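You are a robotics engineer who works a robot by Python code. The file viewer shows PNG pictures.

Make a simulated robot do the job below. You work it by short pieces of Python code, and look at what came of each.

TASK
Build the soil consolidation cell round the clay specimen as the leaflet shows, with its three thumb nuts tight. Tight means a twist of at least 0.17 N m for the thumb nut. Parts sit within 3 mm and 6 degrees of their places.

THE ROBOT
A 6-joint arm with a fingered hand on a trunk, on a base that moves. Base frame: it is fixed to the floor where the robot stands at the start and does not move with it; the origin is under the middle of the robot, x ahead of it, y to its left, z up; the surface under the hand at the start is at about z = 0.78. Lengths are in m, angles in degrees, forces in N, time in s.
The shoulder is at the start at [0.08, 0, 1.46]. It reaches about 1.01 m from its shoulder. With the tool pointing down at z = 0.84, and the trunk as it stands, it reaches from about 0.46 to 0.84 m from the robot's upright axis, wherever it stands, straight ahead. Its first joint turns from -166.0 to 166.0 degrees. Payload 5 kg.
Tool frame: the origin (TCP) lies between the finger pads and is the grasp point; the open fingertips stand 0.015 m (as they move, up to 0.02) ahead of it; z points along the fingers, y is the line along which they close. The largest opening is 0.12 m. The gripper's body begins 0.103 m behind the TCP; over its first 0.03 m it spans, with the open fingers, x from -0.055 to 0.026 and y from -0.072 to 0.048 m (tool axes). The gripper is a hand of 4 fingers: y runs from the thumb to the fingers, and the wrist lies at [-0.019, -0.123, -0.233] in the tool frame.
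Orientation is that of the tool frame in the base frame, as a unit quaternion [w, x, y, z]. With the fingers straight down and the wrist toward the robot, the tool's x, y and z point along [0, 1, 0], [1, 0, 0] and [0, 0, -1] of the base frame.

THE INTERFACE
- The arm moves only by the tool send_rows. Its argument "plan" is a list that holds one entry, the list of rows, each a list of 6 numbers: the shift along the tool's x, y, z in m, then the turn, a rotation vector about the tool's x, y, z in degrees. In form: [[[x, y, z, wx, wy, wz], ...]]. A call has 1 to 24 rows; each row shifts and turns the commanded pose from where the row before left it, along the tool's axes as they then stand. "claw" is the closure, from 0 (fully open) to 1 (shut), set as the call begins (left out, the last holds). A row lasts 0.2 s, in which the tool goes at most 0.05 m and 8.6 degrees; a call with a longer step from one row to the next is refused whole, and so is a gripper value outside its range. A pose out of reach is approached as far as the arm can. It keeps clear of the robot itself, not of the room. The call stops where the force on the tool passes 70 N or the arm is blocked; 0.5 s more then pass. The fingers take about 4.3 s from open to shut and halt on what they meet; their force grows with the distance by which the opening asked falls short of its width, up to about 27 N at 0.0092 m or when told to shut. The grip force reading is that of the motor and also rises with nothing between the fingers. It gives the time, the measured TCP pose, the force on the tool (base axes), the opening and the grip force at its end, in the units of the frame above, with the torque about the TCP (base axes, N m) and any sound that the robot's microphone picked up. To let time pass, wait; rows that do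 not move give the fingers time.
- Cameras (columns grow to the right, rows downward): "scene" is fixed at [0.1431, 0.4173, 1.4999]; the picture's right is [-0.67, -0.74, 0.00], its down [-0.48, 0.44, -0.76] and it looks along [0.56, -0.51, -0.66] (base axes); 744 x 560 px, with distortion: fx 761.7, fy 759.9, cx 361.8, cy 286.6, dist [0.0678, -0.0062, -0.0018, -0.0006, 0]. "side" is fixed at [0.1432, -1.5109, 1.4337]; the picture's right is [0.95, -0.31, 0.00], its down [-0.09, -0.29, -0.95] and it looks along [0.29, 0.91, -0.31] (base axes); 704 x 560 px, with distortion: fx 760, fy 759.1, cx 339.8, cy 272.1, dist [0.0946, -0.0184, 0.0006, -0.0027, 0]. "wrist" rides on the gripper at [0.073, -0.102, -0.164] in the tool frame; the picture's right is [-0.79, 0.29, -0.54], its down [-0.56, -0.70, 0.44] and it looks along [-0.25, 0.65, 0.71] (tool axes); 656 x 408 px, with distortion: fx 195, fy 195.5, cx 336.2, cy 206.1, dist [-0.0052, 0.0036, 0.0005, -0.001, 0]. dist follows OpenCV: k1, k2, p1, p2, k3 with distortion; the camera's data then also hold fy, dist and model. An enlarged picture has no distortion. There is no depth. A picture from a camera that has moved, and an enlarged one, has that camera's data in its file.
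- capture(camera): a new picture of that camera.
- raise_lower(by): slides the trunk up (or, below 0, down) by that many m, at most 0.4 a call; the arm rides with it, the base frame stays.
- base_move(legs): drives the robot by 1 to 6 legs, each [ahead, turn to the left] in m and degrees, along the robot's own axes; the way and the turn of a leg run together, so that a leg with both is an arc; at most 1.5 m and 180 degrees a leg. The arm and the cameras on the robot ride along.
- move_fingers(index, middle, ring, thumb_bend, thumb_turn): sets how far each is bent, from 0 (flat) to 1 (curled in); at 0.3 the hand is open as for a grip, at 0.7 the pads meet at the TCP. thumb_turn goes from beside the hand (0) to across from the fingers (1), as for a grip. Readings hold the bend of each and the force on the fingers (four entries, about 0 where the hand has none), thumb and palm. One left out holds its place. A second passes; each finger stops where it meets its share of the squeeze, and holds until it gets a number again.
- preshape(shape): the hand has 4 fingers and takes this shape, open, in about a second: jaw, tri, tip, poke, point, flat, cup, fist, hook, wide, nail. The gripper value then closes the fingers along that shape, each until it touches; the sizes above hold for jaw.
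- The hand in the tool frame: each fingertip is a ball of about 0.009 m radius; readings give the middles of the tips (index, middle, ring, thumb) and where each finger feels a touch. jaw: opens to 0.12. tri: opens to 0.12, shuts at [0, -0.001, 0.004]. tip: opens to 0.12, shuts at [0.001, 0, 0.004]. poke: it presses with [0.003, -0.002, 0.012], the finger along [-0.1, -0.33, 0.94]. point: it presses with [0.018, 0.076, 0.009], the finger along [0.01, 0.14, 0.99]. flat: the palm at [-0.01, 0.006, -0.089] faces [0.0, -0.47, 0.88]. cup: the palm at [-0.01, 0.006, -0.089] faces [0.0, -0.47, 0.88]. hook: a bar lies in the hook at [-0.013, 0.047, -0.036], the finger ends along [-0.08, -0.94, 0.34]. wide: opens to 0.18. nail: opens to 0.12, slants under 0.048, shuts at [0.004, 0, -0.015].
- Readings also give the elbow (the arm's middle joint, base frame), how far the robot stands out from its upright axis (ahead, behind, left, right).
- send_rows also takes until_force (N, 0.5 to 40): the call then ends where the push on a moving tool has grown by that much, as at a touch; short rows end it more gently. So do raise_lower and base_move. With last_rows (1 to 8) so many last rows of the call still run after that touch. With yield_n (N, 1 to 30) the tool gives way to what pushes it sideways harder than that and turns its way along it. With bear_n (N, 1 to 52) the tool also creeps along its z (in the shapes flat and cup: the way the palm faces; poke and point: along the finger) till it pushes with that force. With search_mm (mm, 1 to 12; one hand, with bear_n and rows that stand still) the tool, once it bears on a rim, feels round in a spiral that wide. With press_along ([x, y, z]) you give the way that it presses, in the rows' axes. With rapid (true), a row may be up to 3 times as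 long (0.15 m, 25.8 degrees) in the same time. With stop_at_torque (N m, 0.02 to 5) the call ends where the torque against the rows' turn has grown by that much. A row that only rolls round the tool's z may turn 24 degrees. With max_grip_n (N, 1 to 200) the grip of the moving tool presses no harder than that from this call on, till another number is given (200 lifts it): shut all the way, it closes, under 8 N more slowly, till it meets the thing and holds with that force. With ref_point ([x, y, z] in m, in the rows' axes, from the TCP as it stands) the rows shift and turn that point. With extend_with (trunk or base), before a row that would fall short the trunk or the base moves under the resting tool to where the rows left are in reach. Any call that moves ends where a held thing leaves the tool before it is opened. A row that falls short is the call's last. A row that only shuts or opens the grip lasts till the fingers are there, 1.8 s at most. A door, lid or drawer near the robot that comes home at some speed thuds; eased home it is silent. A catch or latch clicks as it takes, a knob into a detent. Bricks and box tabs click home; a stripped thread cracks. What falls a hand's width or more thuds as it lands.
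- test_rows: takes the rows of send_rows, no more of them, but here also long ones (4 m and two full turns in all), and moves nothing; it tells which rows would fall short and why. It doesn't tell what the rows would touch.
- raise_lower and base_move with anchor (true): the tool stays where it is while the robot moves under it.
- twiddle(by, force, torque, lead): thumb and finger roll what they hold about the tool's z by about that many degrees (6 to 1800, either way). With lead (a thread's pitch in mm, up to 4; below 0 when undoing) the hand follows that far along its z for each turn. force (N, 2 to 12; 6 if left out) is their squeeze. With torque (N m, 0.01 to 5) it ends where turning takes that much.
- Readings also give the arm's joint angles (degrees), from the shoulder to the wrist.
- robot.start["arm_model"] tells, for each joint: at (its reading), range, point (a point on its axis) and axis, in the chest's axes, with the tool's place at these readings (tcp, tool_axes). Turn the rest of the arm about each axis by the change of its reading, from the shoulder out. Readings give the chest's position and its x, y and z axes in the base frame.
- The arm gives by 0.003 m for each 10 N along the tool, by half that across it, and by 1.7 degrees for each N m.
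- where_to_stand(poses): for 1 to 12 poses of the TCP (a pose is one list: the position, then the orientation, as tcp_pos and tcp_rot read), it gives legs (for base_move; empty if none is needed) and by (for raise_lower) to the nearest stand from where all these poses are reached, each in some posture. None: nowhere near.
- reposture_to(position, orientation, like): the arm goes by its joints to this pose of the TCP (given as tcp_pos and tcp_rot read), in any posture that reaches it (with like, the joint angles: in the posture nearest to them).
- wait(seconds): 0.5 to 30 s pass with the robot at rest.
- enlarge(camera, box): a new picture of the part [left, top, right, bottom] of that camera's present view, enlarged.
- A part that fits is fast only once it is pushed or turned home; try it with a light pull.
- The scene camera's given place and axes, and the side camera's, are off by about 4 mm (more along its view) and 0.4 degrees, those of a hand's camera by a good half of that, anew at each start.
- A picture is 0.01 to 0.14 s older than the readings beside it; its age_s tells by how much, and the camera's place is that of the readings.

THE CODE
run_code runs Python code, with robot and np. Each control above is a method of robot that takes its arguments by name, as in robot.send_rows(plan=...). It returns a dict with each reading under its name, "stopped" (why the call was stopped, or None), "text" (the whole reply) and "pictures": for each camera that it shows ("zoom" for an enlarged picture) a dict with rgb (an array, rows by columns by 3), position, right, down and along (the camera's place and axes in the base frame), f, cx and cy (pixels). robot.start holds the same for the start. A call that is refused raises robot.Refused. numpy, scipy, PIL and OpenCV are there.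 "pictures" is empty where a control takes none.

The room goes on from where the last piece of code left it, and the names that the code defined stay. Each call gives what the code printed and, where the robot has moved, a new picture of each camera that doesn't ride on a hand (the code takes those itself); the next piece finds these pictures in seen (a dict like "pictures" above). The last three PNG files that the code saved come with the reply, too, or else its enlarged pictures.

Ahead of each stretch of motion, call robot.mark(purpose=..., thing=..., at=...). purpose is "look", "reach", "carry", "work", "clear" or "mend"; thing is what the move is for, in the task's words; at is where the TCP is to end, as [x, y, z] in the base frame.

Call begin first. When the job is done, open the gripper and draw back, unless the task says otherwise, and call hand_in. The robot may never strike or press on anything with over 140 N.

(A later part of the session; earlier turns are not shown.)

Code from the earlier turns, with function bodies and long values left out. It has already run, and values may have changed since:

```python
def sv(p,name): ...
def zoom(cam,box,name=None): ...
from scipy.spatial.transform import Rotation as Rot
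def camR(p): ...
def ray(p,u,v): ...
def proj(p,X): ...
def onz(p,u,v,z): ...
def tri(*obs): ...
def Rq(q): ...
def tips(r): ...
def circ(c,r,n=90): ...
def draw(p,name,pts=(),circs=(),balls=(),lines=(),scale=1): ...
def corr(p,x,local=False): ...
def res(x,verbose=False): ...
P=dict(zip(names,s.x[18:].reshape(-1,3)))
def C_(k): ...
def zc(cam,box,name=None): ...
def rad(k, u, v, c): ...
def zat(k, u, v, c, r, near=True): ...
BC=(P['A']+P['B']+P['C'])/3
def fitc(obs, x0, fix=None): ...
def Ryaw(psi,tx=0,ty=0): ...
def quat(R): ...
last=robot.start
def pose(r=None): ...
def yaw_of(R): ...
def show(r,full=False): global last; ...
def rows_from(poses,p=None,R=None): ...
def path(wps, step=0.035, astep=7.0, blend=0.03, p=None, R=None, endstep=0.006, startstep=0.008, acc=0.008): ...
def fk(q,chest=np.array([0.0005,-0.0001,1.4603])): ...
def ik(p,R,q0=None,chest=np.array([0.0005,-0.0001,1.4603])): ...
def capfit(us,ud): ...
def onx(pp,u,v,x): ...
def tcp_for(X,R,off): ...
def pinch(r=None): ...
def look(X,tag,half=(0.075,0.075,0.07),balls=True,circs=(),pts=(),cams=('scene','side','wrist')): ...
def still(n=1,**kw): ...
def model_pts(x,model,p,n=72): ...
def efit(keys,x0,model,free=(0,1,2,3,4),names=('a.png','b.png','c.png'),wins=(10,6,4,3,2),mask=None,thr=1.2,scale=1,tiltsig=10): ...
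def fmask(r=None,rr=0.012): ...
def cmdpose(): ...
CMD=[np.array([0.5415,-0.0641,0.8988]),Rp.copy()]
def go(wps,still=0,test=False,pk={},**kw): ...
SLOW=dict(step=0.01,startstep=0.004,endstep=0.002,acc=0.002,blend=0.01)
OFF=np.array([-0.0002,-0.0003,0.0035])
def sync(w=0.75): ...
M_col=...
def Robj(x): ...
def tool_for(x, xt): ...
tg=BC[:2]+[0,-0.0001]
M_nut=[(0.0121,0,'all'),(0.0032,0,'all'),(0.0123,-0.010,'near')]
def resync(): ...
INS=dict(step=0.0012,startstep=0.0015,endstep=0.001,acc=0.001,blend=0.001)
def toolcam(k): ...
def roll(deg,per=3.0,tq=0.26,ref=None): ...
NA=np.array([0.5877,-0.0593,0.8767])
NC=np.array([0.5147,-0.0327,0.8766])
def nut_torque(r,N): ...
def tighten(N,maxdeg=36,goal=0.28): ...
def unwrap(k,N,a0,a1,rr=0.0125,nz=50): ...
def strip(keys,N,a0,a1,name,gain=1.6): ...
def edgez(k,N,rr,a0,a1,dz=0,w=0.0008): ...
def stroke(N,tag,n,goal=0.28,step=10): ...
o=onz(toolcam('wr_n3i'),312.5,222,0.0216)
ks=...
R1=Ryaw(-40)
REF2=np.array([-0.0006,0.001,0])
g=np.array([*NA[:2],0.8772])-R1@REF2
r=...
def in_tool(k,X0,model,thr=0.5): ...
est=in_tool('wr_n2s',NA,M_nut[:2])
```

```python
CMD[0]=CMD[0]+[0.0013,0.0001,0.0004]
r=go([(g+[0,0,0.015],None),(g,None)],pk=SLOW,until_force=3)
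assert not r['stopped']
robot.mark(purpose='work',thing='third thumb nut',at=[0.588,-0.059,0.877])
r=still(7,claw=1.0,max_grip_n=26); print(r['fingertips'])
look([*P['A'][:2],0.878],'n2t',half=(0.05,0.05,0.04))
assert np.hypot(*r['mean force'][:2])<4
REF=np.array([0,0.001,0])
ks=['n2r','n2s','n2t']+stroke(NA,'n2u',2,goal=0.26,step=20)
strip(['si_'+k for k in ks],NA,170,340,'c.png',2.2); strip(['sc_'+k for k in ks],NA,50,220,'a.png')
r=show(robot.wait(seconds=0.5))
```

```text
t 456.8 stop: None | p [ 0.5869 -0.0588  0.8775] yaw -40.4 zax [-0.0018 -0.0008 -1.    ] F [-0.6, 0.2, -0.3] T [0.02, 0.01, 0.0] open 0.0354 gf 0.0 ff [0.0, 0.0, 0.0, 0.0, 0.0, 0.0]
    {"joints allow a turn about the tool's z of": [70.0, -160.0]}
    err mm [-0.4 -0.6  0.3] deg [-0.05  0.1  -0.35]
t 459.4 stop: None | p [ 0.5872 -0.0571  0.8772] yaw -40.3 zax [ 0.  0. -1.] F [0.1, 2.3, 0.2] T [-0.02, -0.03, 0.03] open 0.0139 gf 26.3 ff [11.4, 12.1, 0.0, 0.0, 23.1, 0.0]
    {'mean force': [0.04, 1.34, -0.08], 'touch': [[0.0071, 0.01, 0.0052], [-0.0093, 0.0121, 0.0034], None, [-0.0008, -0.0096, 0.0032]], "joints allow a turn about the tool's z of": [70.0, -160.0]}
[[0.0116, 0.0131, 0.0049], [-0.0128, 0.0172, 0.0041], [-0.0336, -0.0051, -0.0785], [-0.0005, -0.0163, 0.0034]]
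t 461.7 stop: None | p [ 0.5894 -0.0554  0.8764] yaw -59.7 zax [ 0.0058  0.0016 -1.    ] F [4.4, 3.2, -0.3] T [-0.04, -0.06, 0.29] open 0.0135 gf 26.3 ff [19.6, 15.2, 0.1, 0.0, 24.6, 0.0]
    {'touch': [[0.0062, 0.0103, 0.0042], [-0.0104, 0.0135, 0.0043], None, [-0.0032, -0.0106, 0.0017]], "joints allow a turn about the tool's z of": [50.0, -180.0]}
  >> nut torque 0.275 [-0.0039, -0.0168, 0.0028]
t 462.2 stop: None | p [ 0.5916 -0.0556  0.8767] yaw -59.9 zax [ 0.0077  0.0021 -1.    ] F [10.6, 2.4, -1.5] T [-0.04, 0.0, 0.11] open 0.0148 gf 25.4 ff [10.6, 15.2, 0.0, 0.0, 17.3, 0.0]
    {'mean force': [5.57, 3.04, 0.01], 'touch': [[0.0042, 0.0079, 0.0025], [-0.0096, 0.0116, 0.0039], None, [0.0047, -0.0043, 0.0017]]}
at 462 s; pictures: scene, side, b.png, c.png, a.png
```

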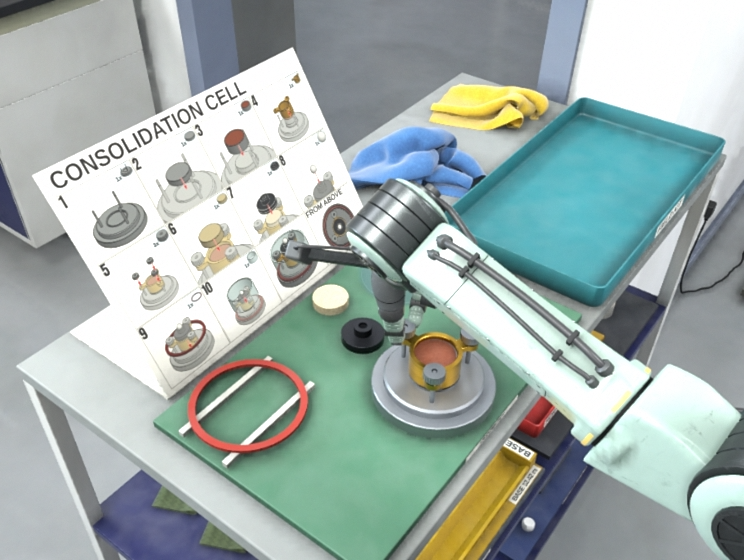

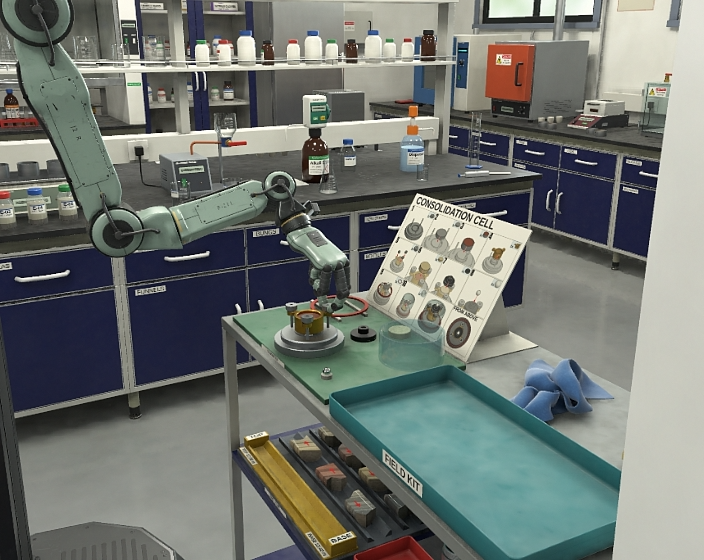

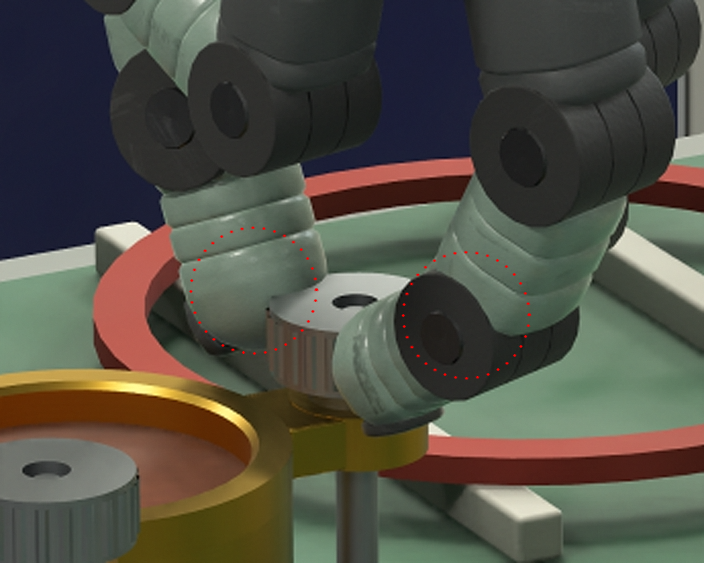

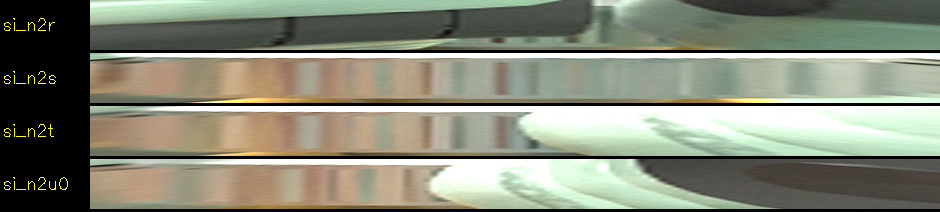

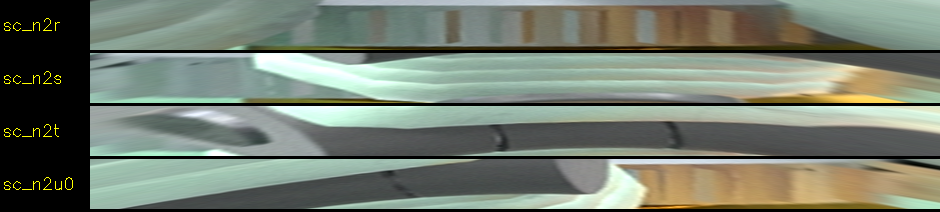

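```python
robot.mark(purpose='clear',thing='third thumb nut',at=[0.60,-0.06,0.915])
r=still(1,claw=0.68); print(r['fingertips'])
assert np.linalg.norm(r['wrist_force'])<3
sync(0.5)
r=go([([*CMD[0][:2],0.912],None),([0.64,-0.066,0.92],Ryaw(-20,0,-7))],pk=dict(step=0.022,astep=8,startstep=0.004,endstep=0.015,acc=0.006,blend=0.015))
robot.mark(purpose='reach',thing='upper porous stone',at=[0.745,-0.075,0.810])
r=show(robot.preshape(shape='tip'))
Rt=Ryaw(30,0,-15); xh=Ryaw(30)[:,0]
M_tan=[(0.0240,0,'far'),(0.0247,-0.0125,'near')]
xt=efit(['sc_cap','si_cap'],P['tan'],M_tan,free=(0,1,2),names=(None,None)); P['tan']=xt[:3]
g=tcp_for(np.array([*P['tan'][:2],0.832])+0.0018*xh,Rt,OFF)
r=go([([*g[:2],0.915],Rt),(g,Rt)],pk=dict(step=0.022,astep=8,startstep=0.008,endstep=0.004,acc=0.005,blend=0.045),claw=0.49,still=1)
print(r['fingertips'])
look([*P['A'][:2],0.878],'n2v',half=(0.05,0.05,0.04),cams=('scene','side'))
look([*P['tan'][:2],0.82],'t1',half=(0.08,0.09,0.07),circs=[(P['tan'],0.024)])
est=in_tool('wr_t1',P['tan'],M_tan); print(est-CMD[0],pose()[0]-CMD[0],cmdpose()[0]-CMD[0])
strip(['si_n2s','si_n2u0','si_n2v'],NA,170,340,'b.png',2.2)
```

```text
t 464.4 stop: None | p [ 0.5935 -0.0575  0.8773] yaw -59.9 zax [ 0.0121  0.0012 -0.9999] F [0.5, 0.1, -1.0] T [0.02, -0.01, 0.03] open 0.041 gf 0.1 ff [0.0, 0.0, 0.0, 0.1, 0.0, 0.0]
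    {'mean force': [2.32, -2.23, 0.57], "joints allow a turn about the tool's z of": [50.0, -180.0]}
[[0.0118, 0.0306, 0.0059], [-0.0116, 0.0277, 0.0053], [-0.033, -0.0096, -0.0661], [0.0, -0.0305, 0.0034]]
t 466.6 stop: None | p [ 0.6382 -0.0646  0.9206] yaw -20.3 zax [-0.0432 -0.1128 -0.9927] F [0.6, 0.2, 0.4] T [0.01, 0.02, 0.0] open 0.0396 gf 0.1 ff [0.0, 0.0, 0.0, 0.0, 0.1, 0.1]
    {"joints allow a turn about the tool's z of": [90.0, -160.0]}
    err mm [-1.8  1.4  0.6] deg [ 0.09  0.05 -0.33]
t 467.5 stop: None | p [ 0.6379 -0.0643  0.9204] yaw -20.3 zax [-0.0432 -0.1128 -0.9927] F [-0.1, 0.0, 0.9] T [-0.02, -0.02, 0.01] open 0.1115 gf 0.1 ff [0.0, 0.0, 0.0, 0.1, 0.0, 0.0]
fit [ 0.747  -0.0782  0.8069] tilt [0. 0. 0.] n [64, 65] med res 0.50
t 471.1 stop: None | p [ 0.7436 -0.0752  0.8349] yaw 29.7 zax [ 0.125  -0.2193 -0.9676] F [0.7, 0.0, 0.7] T [0.01, -0.01, 0.02] open 0.0604 gf 0.0 ff [0.1, 0.1, 0.0, 0.0, 0.1, 0.1]
    {"joints allow a turn about the tool's z of": [110.0, -50.0]}
    err mm [-2.3  0.3 -0.4] deg [ 0.32  0.2  -0.27]
[[-0.0003, 0.039, 0.0053], [-0.0111, -0.0054, -0.0548], [-0.0326, -0.0075, -0.0653], [-0.0005, -0.0398, 0.0036]]
fit [ 0.7491 -0.079   0.8069] tilt [0. 0. 0.] n [65] med res 0.52
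[-0.0038  0.0007  0.0002] [-0.0023  0.0003 -0.0004] [-0.0028 -0.0007  0.001 ]
at 471 s; pictures: scene, side, a.png, c.png, b.png
```

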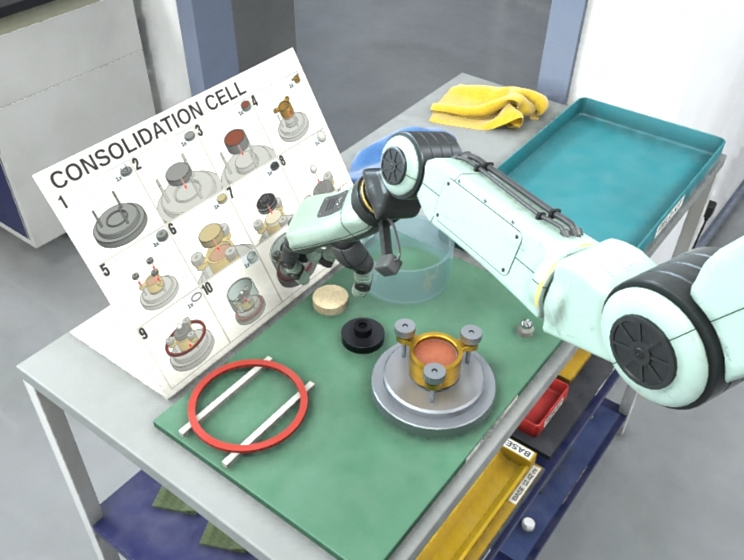

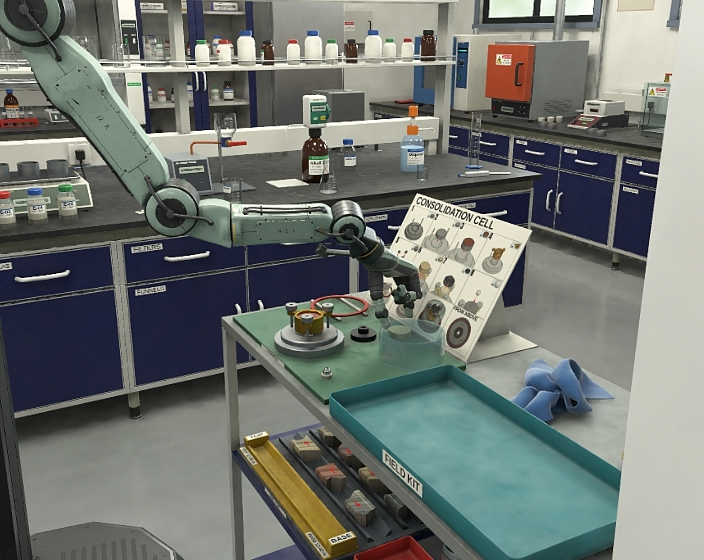

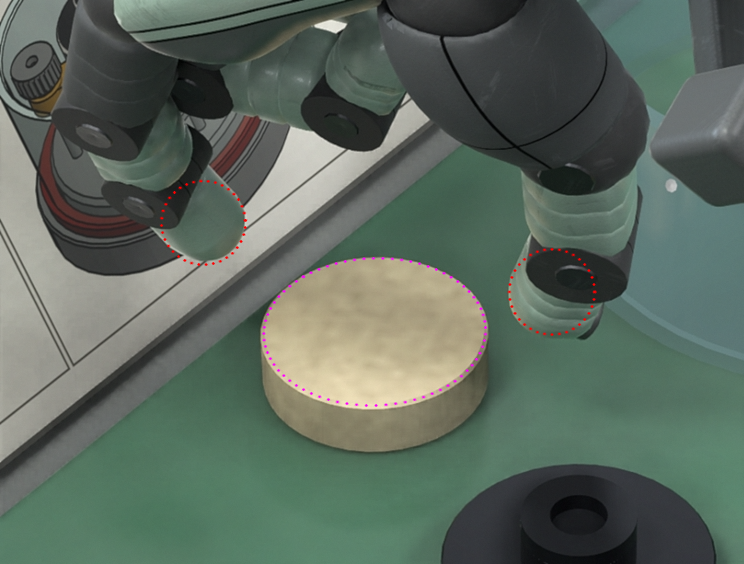

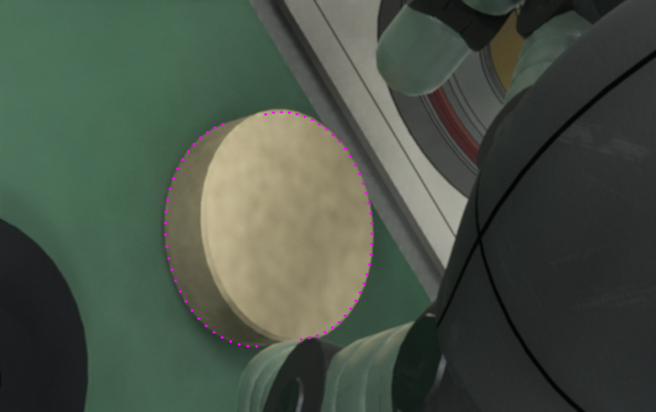

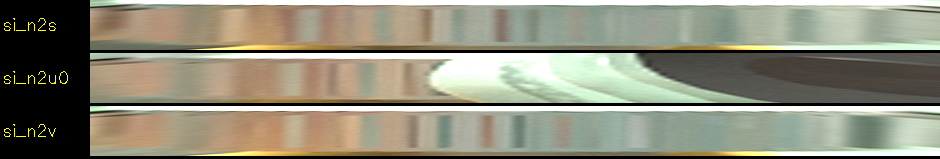

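```python
CMD[0]=CMD[0]+[-0.003,0.0002,0.0002]; CMD[1]=Rot.from_rotvec(np.radians([0.1,0.08,-0.3])).as_matrix()@CMD[1]
g=tcp_for(np.array([*P['tan'][:2],0.8050])+0.0018*xh,Rt,OFF)
r=go([(g+[0,0,0.018],Rt),(g,Rt)],pk=dict(step=0.007,startstep=0.004,endstep=0.001,acc=0.001,blend=0.01),until_force=4)
assert pose()[0][2]<0.8115
r=still(3,claw=0.7,max_grip_n=9); print(r['fingertips'])
assert 0.042<r['opening']<0.051
offt=CMD[1].T@(P['tan']-CMD[0])
robot.mark(purpose='carry',thing='upper porous stone',at=[0.542,-0.065,0.876])
Rp=Ryaw(39,0,-15); h=tcp_for([*BC[:2],0.895],Rp,offt)
r=go([([*CMD[0][:2],0.92],None),([*h[:2],0.92],Rp),(h,Rp)],pk=dict(step=0.025,blend=0.05,startstep=0.002,acc=0.004,endstep=0.003),still=1)
look([*BC[:2],0.875],'t2',half=(0.07,0.075,0.07))
xk=efit(['sc_t2','si_t2'],[*tg,0.8627,0,0,10],M_col[:3],free=range(5),names=(None,None),wins=(4,3,2))
x=efit(['sc_t2','si_t2'],[*BC[:2],0.895],M_tan,mask=fmask()); print(x[:2]-xk[:2])
```

```text
t 473.3 stop: None | p [ 0.7455 -0.0748  0.8083] yaw 30.1 zax [ 0.1332 -0.2254 -0.9651] F [-0.5, 0.6, 0.7] T [0.0, -0.01, 0.0] open 0.0604 gf 0.0 ff [0.0, 0.0, 0.0, 0.0, 0.0, 0.0]
    {"joints allow a turn about the tool's z of": [100.0, -40.0]}
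    err mm [-0.4  0.7 -0. ] deg [-0.09 -0.2   0.11]
t 474.9 stop: None | p [ 0.7455 -0.0748  0.8081] yaw 30.1 zax [ 0.1332 -0.2254 -0.9651] F [0.0, 0.6, -0.1] T [0.01, -0.01, 0.01] open 0.0462 gf 8.9 ff [7.6, 0.0, 0.0, 0.0, 7.6, 0.1]
    {'mean force': [0.15, 0.06, 0.15], 'touch': [[-0.0005, 0.0239, 0.0054], None, None, [0.0001, -0.0239, 0.0026]], "joints allow a turn about the tool's z of": [100.0, -40.0]}
[[-0.0001, 0.0306, 0.0036], [-0.0113, -0.0044, -0.067], [-0.0336, -0.0069, -0.0748], [0.0004, -0.0318, 0.0022]]
t 479.1 stop: None | p [ 0.5421 -0.0658  0.8956] yaw 39.0 zax [ 0.1668 -0.2025 -0.965 ] F [0.6, -0.3, -0.4] T [-0.02, 0.02, 0.03] open 0.0462 gf 9.6 ff [7.6, 0.0, 0.0, 0.0, 7.5, 0.1]
    {'touch': [[-0.0009, 0.0248, 0.0049], None, None, [-0.0001, -0.0239, 0.0037]], "joints allow a turn about the tool's z of": [150.0, -70.0]}
    err mm [-0.  -0.9 -0.9] deg [-0.08 -0.23  0.01]
fit [ 0.5437 -0.0668  0.8626] tilt [-0.04  0.06 10.  ] n [149, 159] med res 0.49
fit [ 0.5455 -0.0667  0.8947] tilt [ 0.83 -1.32  0.  ] n [49, 39] med res 0.42
[0.0018 0.0001]
at 479 s; pictures: scene, side, c.png, a.png, b.png
```

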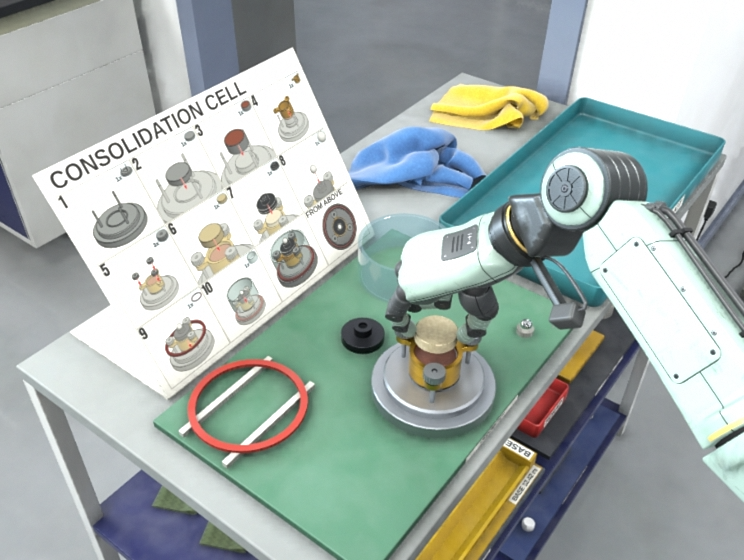

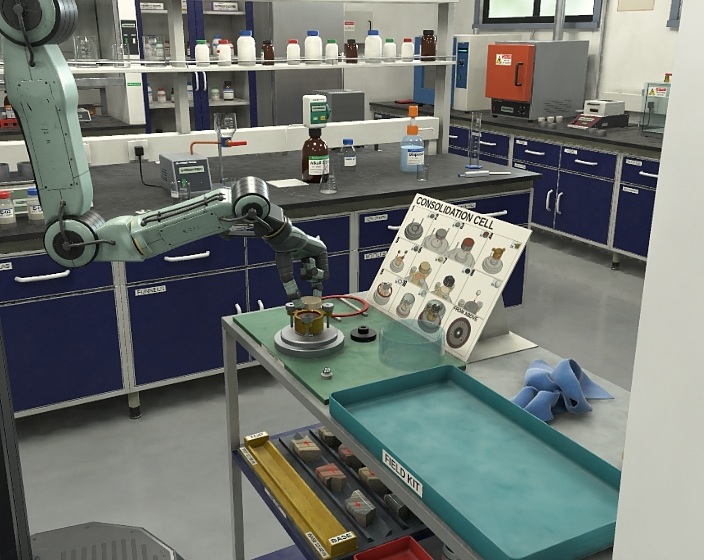

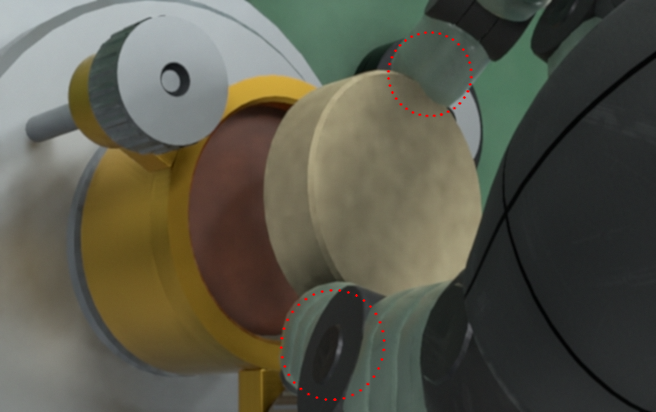

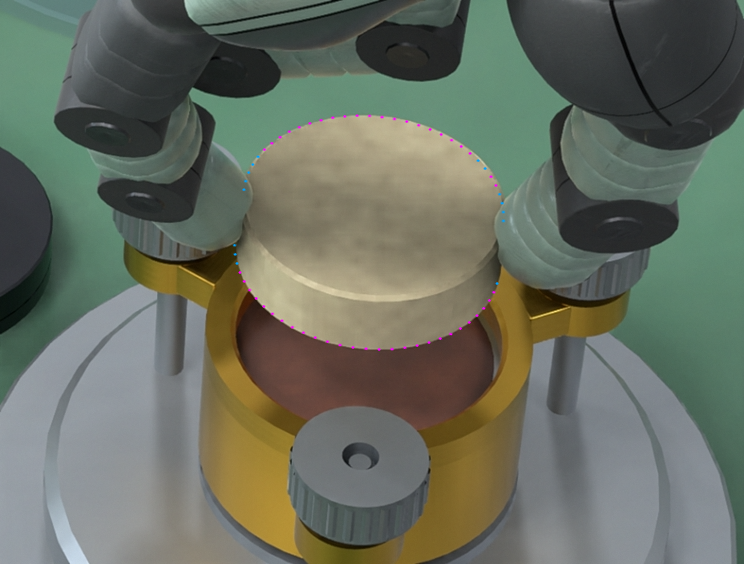

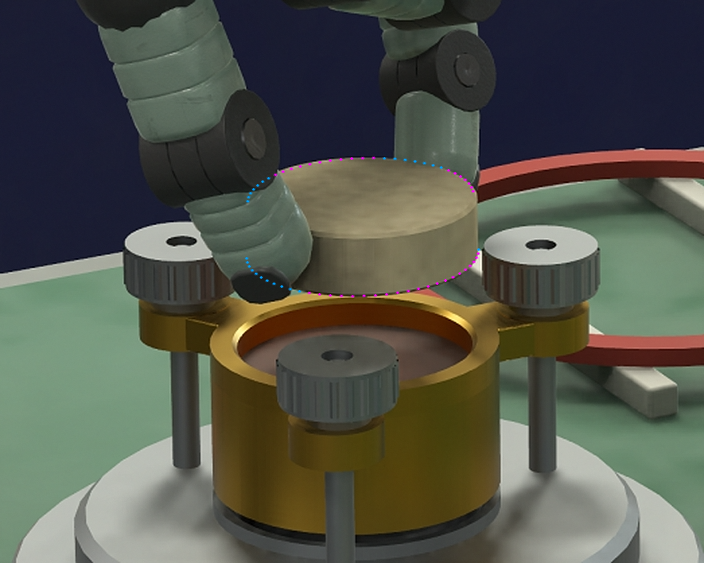

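```python
tg=np.array([0.5437,-0.0668])
d=np.r_[tg-x[:2],0]
r=go([(CMD[0]+d+[0,0,-0.003],None),(CMD[0]+d+[0,0,0.879-x[2]],None)],pk=dict(step=0.004,startstep=0.003,endstep=0.002,acc=0.001,blend=0.002),until_force=3,still=1)
look([*BC[:2],0.87],'t3',half=(0.07,0.075,0.07))
x=efit(['sc_t3','si_t3'],[*tg,0.879],M_tan,mask=fmask()); print(x[:2]-tg)
if not r['stopped'] and np.linalg.norm(x[:2]-tg)<0.0012:
    d=np.r_[tg-x[:2],0]
    r=go([(CMD[0]+d+[0,0,-0.0015],None),(CMD[0]+d+[0,0,0.869-x[2]],None)],pk=INS,until_force=3,still=1)
    look([*BC[:2],0.87],'t4',half=(0.07,0.075,0.07))
    x=efit(['sc_t4','si_t4'],[*tg,pose()[0][2]-0.0012],[(0.024,0,'all')],mask=fmask(),thr=0.6); print(x[:2]-tg)
```

```text
t 480.6 stop: None | p [ 0.5405 -0.0656  0.8806] yaw 39.0 zax [ 0.1668 -0.2025 -0.965 ] F [0.0, 0.5, -1.1] T [0.01, 0.01, -0.03] open 0.0462 gf 9.1 ff [7.6, 0.0, 0.0, 0.0, 7.6, 0.1]
    {'touch': [[-0.001, 0.0242, 0.0047], None, None, [-0.0009, -0.0235, 0.0023]], "joints allow a turn about the tool's z of": [160.0, -70.0]}
    err mm [ 0.2 -0.6 -0.2] deg [-0.08 -0.23  0.01]
fit [ 0.5434 -0.0675  0.8794] tilt [ 1.1  -0.85  0.  ] n [44, 32] med res 0.27
[-0.0003 -0.0007]
t 482.9 stop: stopped in row 9: the force on the tool changed by as much as was asked; the commanded pose now lies on the row's line, as far along as the tool got | p [ 0.5414 -0.0624  0.8733] yaw 39.0 zax [ 0.1677 -0.2008 -0.9652] F [0.1, 0.8, 0.6] T [0.01, -0.01, -0.01] open 0.0461 gf 8.8 ff [9.1, 0.1, 0.1, 0.0, 8.0, 0.0]
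    {'touch': [[-0.0005, 0.0247, 0.0057], None, None, [-0.0011, -0.0254, 0.003]], "joints allow a turn about the tool's z of": [160.0, -70.0], 'stopped in row 9': "the force on the tool changed by as much as was asked; the commanded pose now lies on the row's line, as far along as the tool got"}
    err mm [0.8 1.9 2.9] deg [ 0.02 -0.28  0.02]
fit [ 0.5434 -0.0668  0.8724] tilt [ 0.64 -2.22  0.  ] n [41, 34] med res 0.37
[-0.0003 -0.    ]
at 483 s; pictures: scene, side, c.png, a.png, b.png
```

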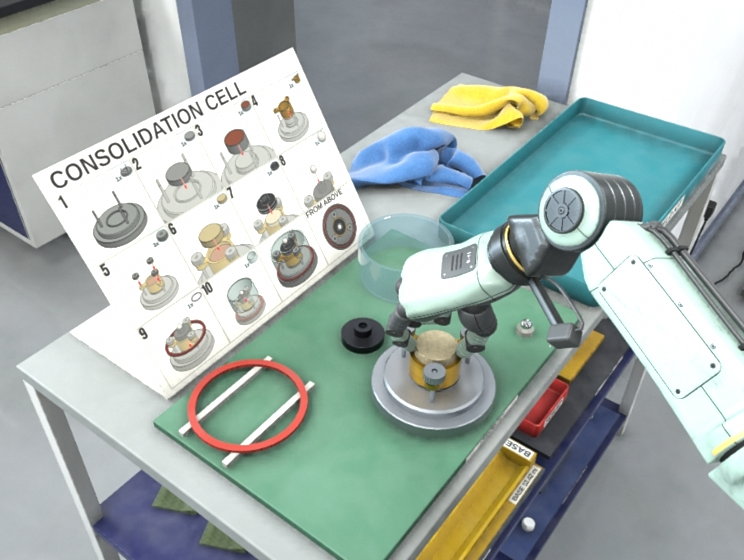

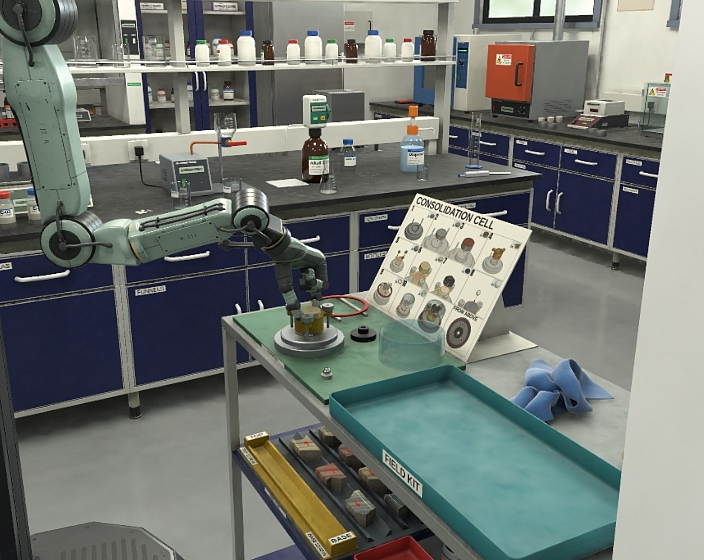

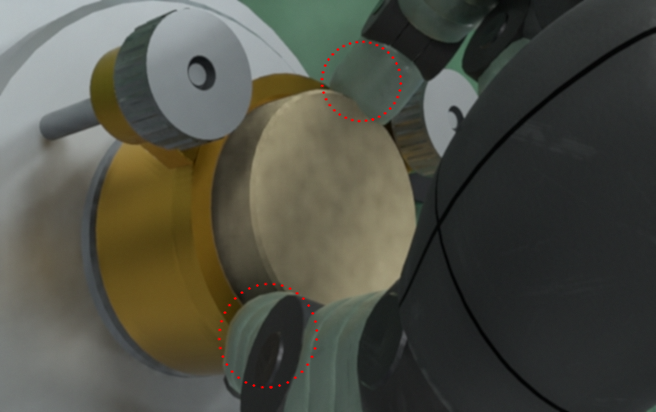

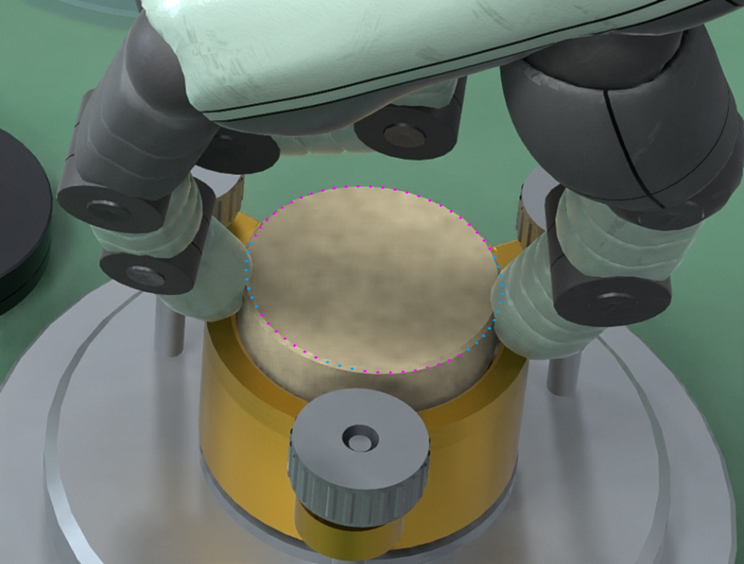

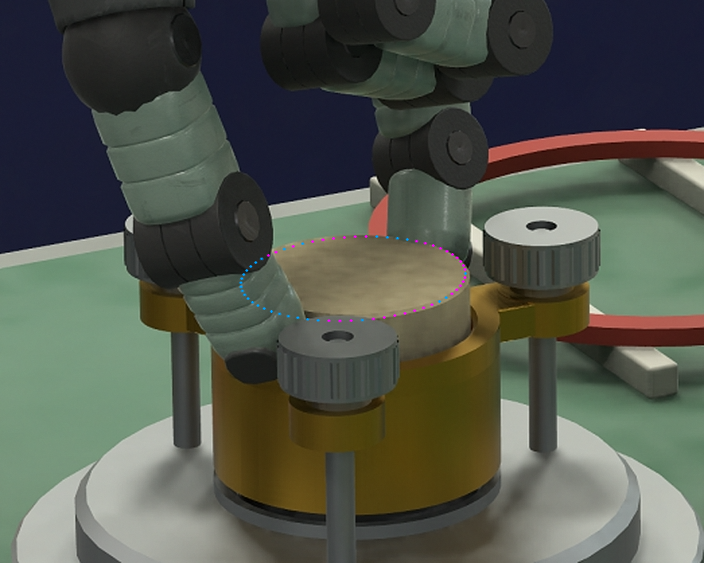

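```python
CMD[0]=np.array([0.5407,-0.0641,0.8735])
robot.mark(purpose='clear',thing='upper porous stone',at=[0.541,-0.064,0.874])
r=still(1,claw=0.5)
assert r['opening']>0.054
robot.mark(purpose='reach',thing='loading cap',at=[0.665,-0.063,0.808])
Rt=Ryaw(50,0,-15); xh=Ryaw(50)[:,0]
M_cap=[(0.012,0,'all'),(0.006,0,'all'),(0.0284,-0.0118,'far'),(0.0284,-0.0237,'near')]
xc=efit(['sc_cap','si_cap'],P['cap'],M_cap,names=(None,None),thr=0.6); P['cap']=xc[:3]
g=tcp_for(np.array([*P['cap'][:2],0.838])+0.0016*xh,Rt,OFF)
r=go([([*CMD[0][:2],0.915],None),([*g[:2],0.915],Rt),(g,Rt)],pk=dict(step=0.022,startstep=0.004,endstep=0.004,acc=0.005,blend=0.018),claw=0.44,still=1)
print(r['fingertips'])
look([*BC[:2],0.86],'t5',half=(0.07,0.075,0.07),cams=('scene','side'))
xt=efit(['sc_t5','si_t5'],[*tg,0.870],[(0.024,0,'all')],thr=0.6); print(xt[:2]-tg)
look([*P['cap'][:2],0.815],'c1',half=(0.08,0.09,0.07),cams=('wrist',))
est=in_tool('wr_c1',P['cap'],M_cap,thr=0.3); print(est-CMD[0],pose()[0]-CMD[0],cmdpose()[0]-CMD[0])
```

```text
t 484.5 stop: None | p [ 0.5416 -0.0625  0.873 ] yaw 39.0 zax [ 0.1668 -0.2025 -0.965 ] F [-0.1, 0.2, -0.1] T [0.01, 0.06, 0.01] open 0.0603 gf 0.1 ff [0.1, 0.1, 0.1, 0.0, 0.0, 0.0]
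    {'mean force': [-0.09, 0.07, 0.36], "joints allow a turn about the tool's z of": [160.0, -70.0]}
fit [ 0.6671 -0.0648  0.8169] tilt [0.35 0.57 0.  ] n [110, 116] med res 0.25
t 487.8 stop: None | p [ 0.6654 -0.063   0.8427] yaw 50.3 zax [ 0.2023 -0.1638 -0.9655] F [0.9, -0.6, 0.3] T [-0.02, -0.01, 0.01] open 0.066 gf 0.1 ff [0.1, 0.0, 0.0, 0.0, 0.1, 0.0]
    {"joints allow a turn about the tool's z of": [210.0, -100.0]}
    err mm [ 0.2 -0.2  1.4] deg [ 0.1  -0.19  0.27]
[[0.0005, 0.0433, 0.0055], [-0.0118, -0.0045, -0.0557], [-0.0333, -0.0093, -0.0648], [-0.0005, -0.0438, 0.0035]]
fit [ 0.5433 -0.0671  0.8705] tilt [ 0.04 -1.55  0.  ] n [58, 58] med res 0.36
[-0.0004 -0.0003]
fit [ 0.6661 -0.0639  0.8169] tilt [0. 0. 0.] n [120] med res 0.64
[ 0.0011 -0.0013  0.0004] [ 0.0002 -0.0002  0.0014] [ 0.     -0.0008 -0.0003]
at 488 s; pictures: scene, side, a.png, b.png, c.png
```

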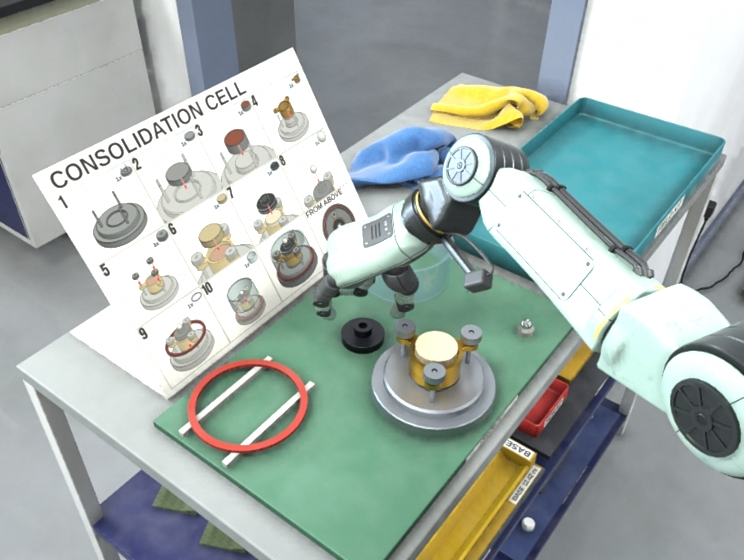

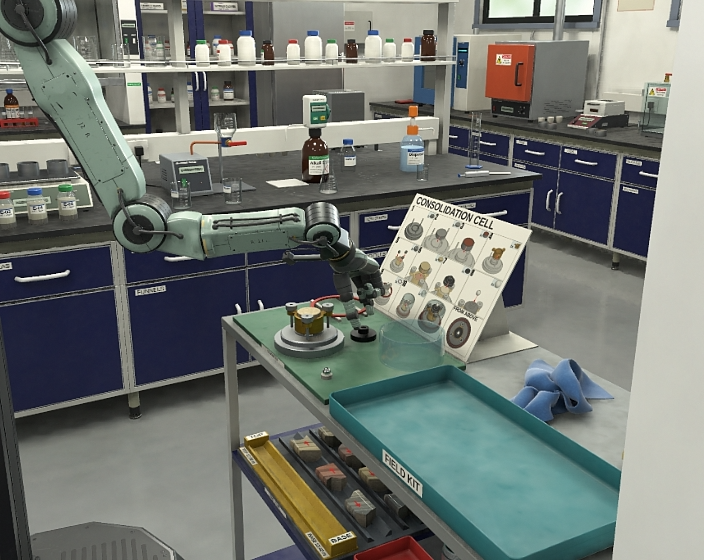

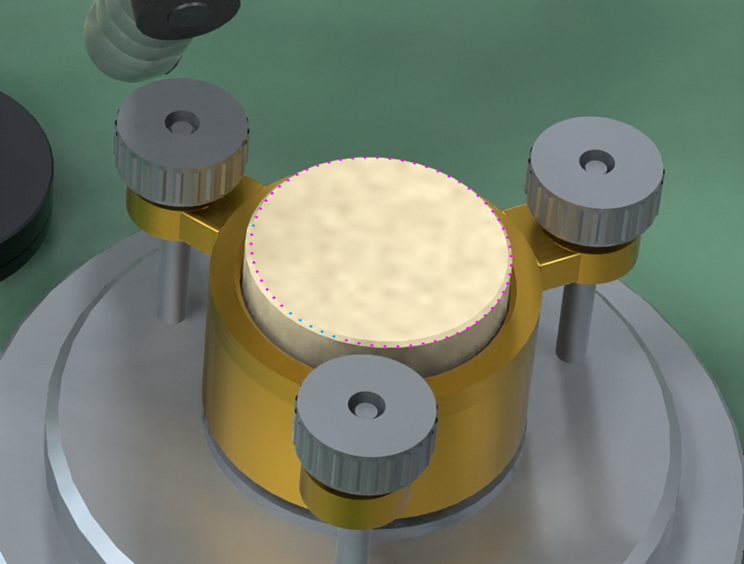

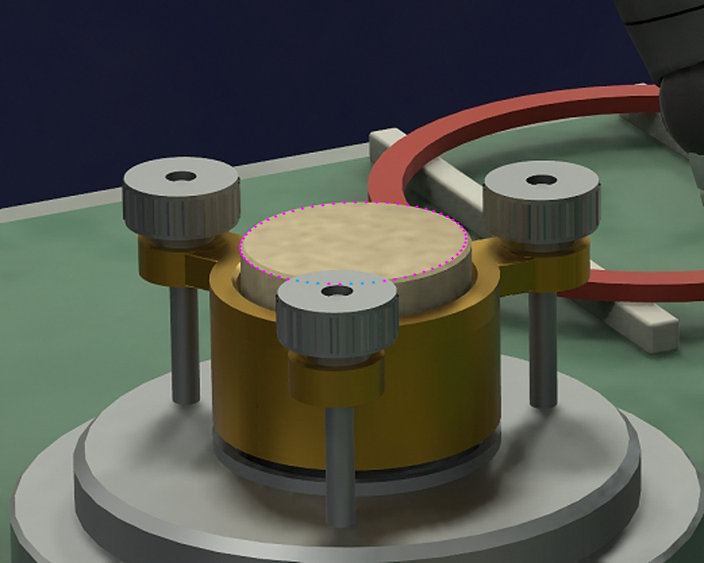

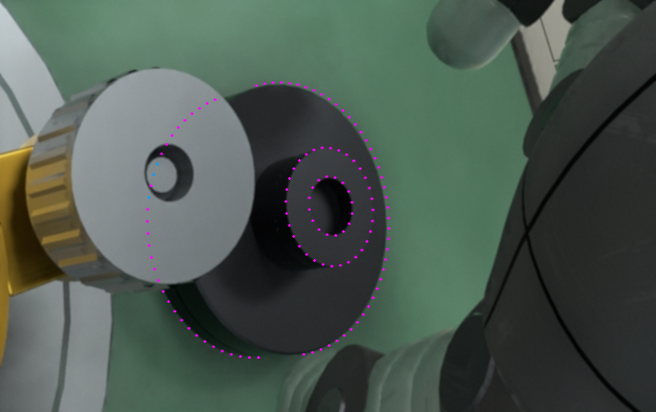

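```python
CMD[0]=CMD[0]+[0.0005,-0.0008,0.0003]
g=tcp_for(np.array([*P['cap'][:2],0.8030])+0.0016*xh,Rt,OFF)
r=go([(g+[0,0,0.02],Rt),(g,Rt)],pk=dict(step=0.007,startstep=0.004,endstep=0.001,acc=0.001,blend=0.01),until_force=4)
assert pose()[0][2]<0.811
r=still(3,claw=0.65,max_grip_n=10); print(r['fingertips'])
assert 0.049<r['opening']<0.058
offt=CMD[1].T@(P['cap']-CMD[0])
robot.mark(purpose='carry',thing='loading cap',at=[0.542,-0.065,0.881])
Rp=Ryaw(39,0,-15); h=tcp_for([*tg,0.908],Rp,offt)
r=go([([*CMD[0][:2],0.918],None),([*h[:2],0.918],Rp),(h,Rp)],pk=dict(step=0.022,blend=0.025,startstep=0.002,acc=0.003,endstep=0.003),still=1)
look([*BC[:2],0.885],'c2',half=(0.07,0.075,0.07))
x=efit(['sc_c2','si_c2'],[*tg,0.907],M_cap,mask=fmask(),thr=0.6); print(x[:2]-tg)
```

```text
t 490.1 stop: None | p [ 0.665  -0.0624  0.8076] yaw 50.3 zax [ 0.2034 -0.1663 -0.9649] F [-0.4, 1.1, 1.8] T [0.0, 0.03, -0.02] open 0.0659 gf 0.1 ff [0.1, 0.1, 0.1, 0.0, 1.6, 0.1]
    {'touch': [None, None, None, [0.0039, -0.0488, 0.015]], "joints allow a turn about the tool's z of": [180.0, -80.0]}
    err mm [-0.2  0.4  1.3] deg [-0.05 -0.26  0.26]
t 491.6 stop: None | p [ 0.6645 -0.0625  0.8077] yaw 50.3 zax [ 0.2034 -0.1663 -0.9649] F [-1.2, 0.0, 3.8] T [-0.13, 0.09, -0.01] open 0.0513 gf 9.9 ff [8.9, 0.0, 0.1, 0.0, 12.0, 0.1]
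    {'mean force': [0.08, -0.19, 2.31], 'touch': [[-0.0009, 0.028, 0.0031], None, None, [-0.0005, -0.0308, 0.0064]], "joints allow a turn about the tool's z of": [180.0, -80.0]}
[[-0.0003, 0.0346, 0.004], [-0.011, -0.0042, -0.0661], [-0.0332, -0.0069, -0.0757], [-0.0012, -0.0355, 0.0028]]
t 495.6 stop: None | p [ 0.5419 -0.0646  0.8975] yaw 39.3 zax [ 0.1673 -0.1978 -0.9659] F [-0.2, -0.1, -0.5] T [0.01, -0.01, 0.03] open 0.0503 gf 9.7 ff [9.7, 0.1, 0.0, 0.1, 9.4, 0.1]
    {'touch': [[-0.0009, 0.0287, 0.0029], None, None, [-0.0011, -0.0287, 0.0046]], "joints allow a turn about the tool's z of": [150.0, -60.0]}
    err mm [-0.3 -0.1  0.1] deg [ 0.15 -0.2   0.28]
fit [ 0.5442 -0.0669  0.9062] tilt [ 1.37 -0.31  0.  ] n [107, 94] med res 0.26
[ 0.0005 -0.0001]
at 496 s; pictures: scene, side, c.png, a.png, b.png
```

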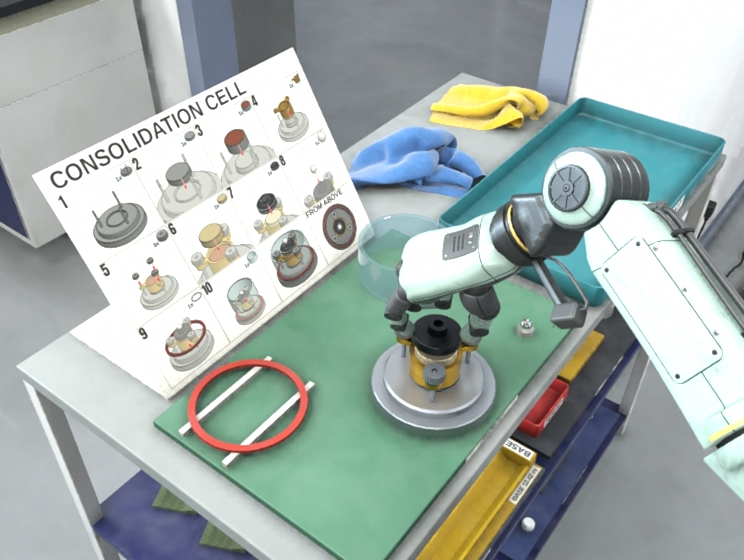

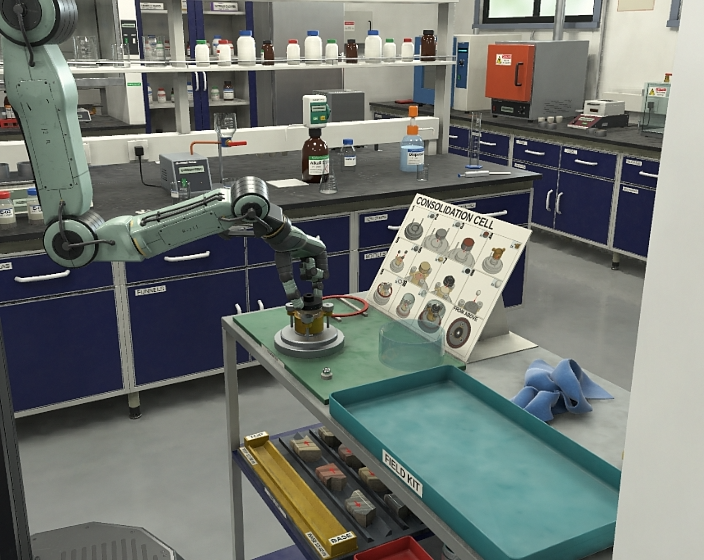

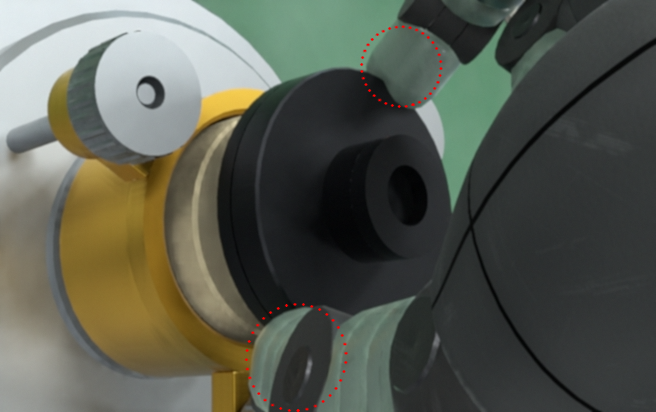

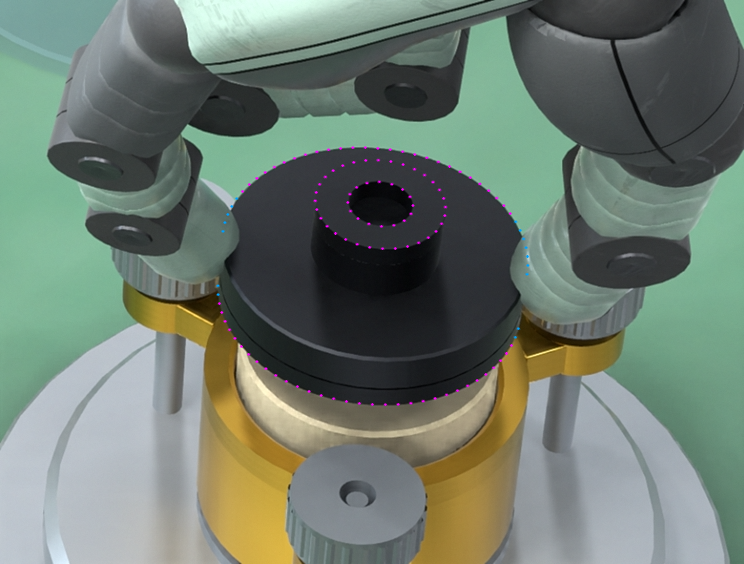

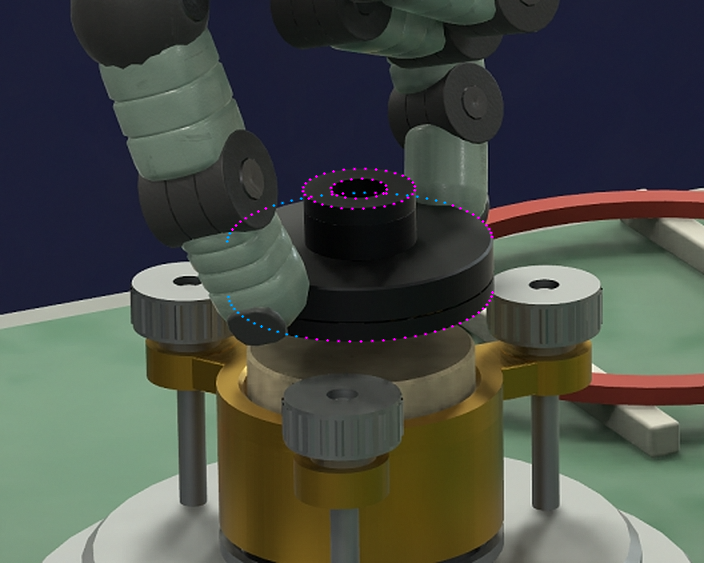

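```python
def bottom(x,h): return x[:3]+Robj(x)@[0,0,-h]
d=np.r_[tg-bottom(x,0.0237)[:2],0]
r=go([(CMD[0]+d+[0,0,-0.003],None),(CMD[0]+d+[0,0,0.897-x[2]],None)],pk=dict(step=0.004,startstep=0.003,endstep=0.002,acc=0.001,blend=0.002),until_force=3,still=1)
look([*BC[:2],0.88],'c3',half=(0.07,0.075,0.07))
x=efit(['sc_c3','si_c3'],[*tg,0.897],M_cap,mask=fmask(),thr=0.6); e=bottom(x,0.0237)[:2]-tg; print(e)
if not r['stopped'] and np.linalg.norm(e)<0.0015:
    d=np.r_[-e,0]
    r=go([(CMD[0]+d+[0,0,-0.0015],None),(CMD[0]+d+[0,0,0.886-x[2]],None)],pk=INS,until_force=3,still=1)
    look([*BC[:2],0.875],'c4',half=(0.07,0.075,0.07))
    x=efit(['sc_c4','si_c4'],[*tg,pose()[0][2]+0.009],M_cap,mask=fmask(),thr=0.6); print(x[:2]-tg)
```

```text
t 497.2 stop: None | p [ 0.541  -0.0652  0.889 ] yaw 39.3 zax [ 0.1673 -0.1978 -0.9659] F [-1.0, 0.2, -0.1] T [0.01, 0.0, 0.0] open 0.0503 gf 9.7 ff [9.8, 0.0, 0.0, 0.0, 9.4, 0.0]
    {'touch': [[-0.0012, 0.0275, 0.0029], None, None, [-0.002, -0.0282, 0.0051]], "joints allow a turn about the tool's z of": [150.0, -70.0]}
    err mm [-0.6 -0.2  0.7] deg [ 0.15 -0.2   0.28]
fit [ 0.5433 -0.0669  0.8974] tilt [ 1.18 -0.09  0.  ] n [106, 83] med res 0.27
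[-0.0004  0.0004]
t 499.5 stop: stopped in row 9: the force on the tool changed by as much as was asked; the commanded pose now lies on the row's line, as far along as the tool got | p [ 0.5418 -0.0663  0.8803] yaw 39.3 zax [ 0.1681 -0.2004 -0.9652] F [0.4, -0.6, -0.1] T [-0.02, 0.02, 0.0] open 0.0507 gf 10.3 ff [9.8, 0.0, 0.0, 0.1, 9.7, 0.0]
    {'touch': [[0.0001, 0.0279, 0.0035], None, None, [0.0, -0.0285, 0.0036]], "joints allow a turn about the tool's z of": [160.0, -70.0], 'stopped in row 9': "the force on the tool changed by as much as was asked; the commanded pose now lies on the row's line, as far along as the tool got"}
    err mm [-0.2 -0.9  3.4] deg [-0.   -0.26  0.27]
fit [ 0.5437 -0.0669  0.8906] tilt [ 0.99 -0.06  0.  ] n [105, 86] med res 0.28
[-0.     -0.0001]
at 500 s; pictures: scene, side, c.png, a.png, b.png
```

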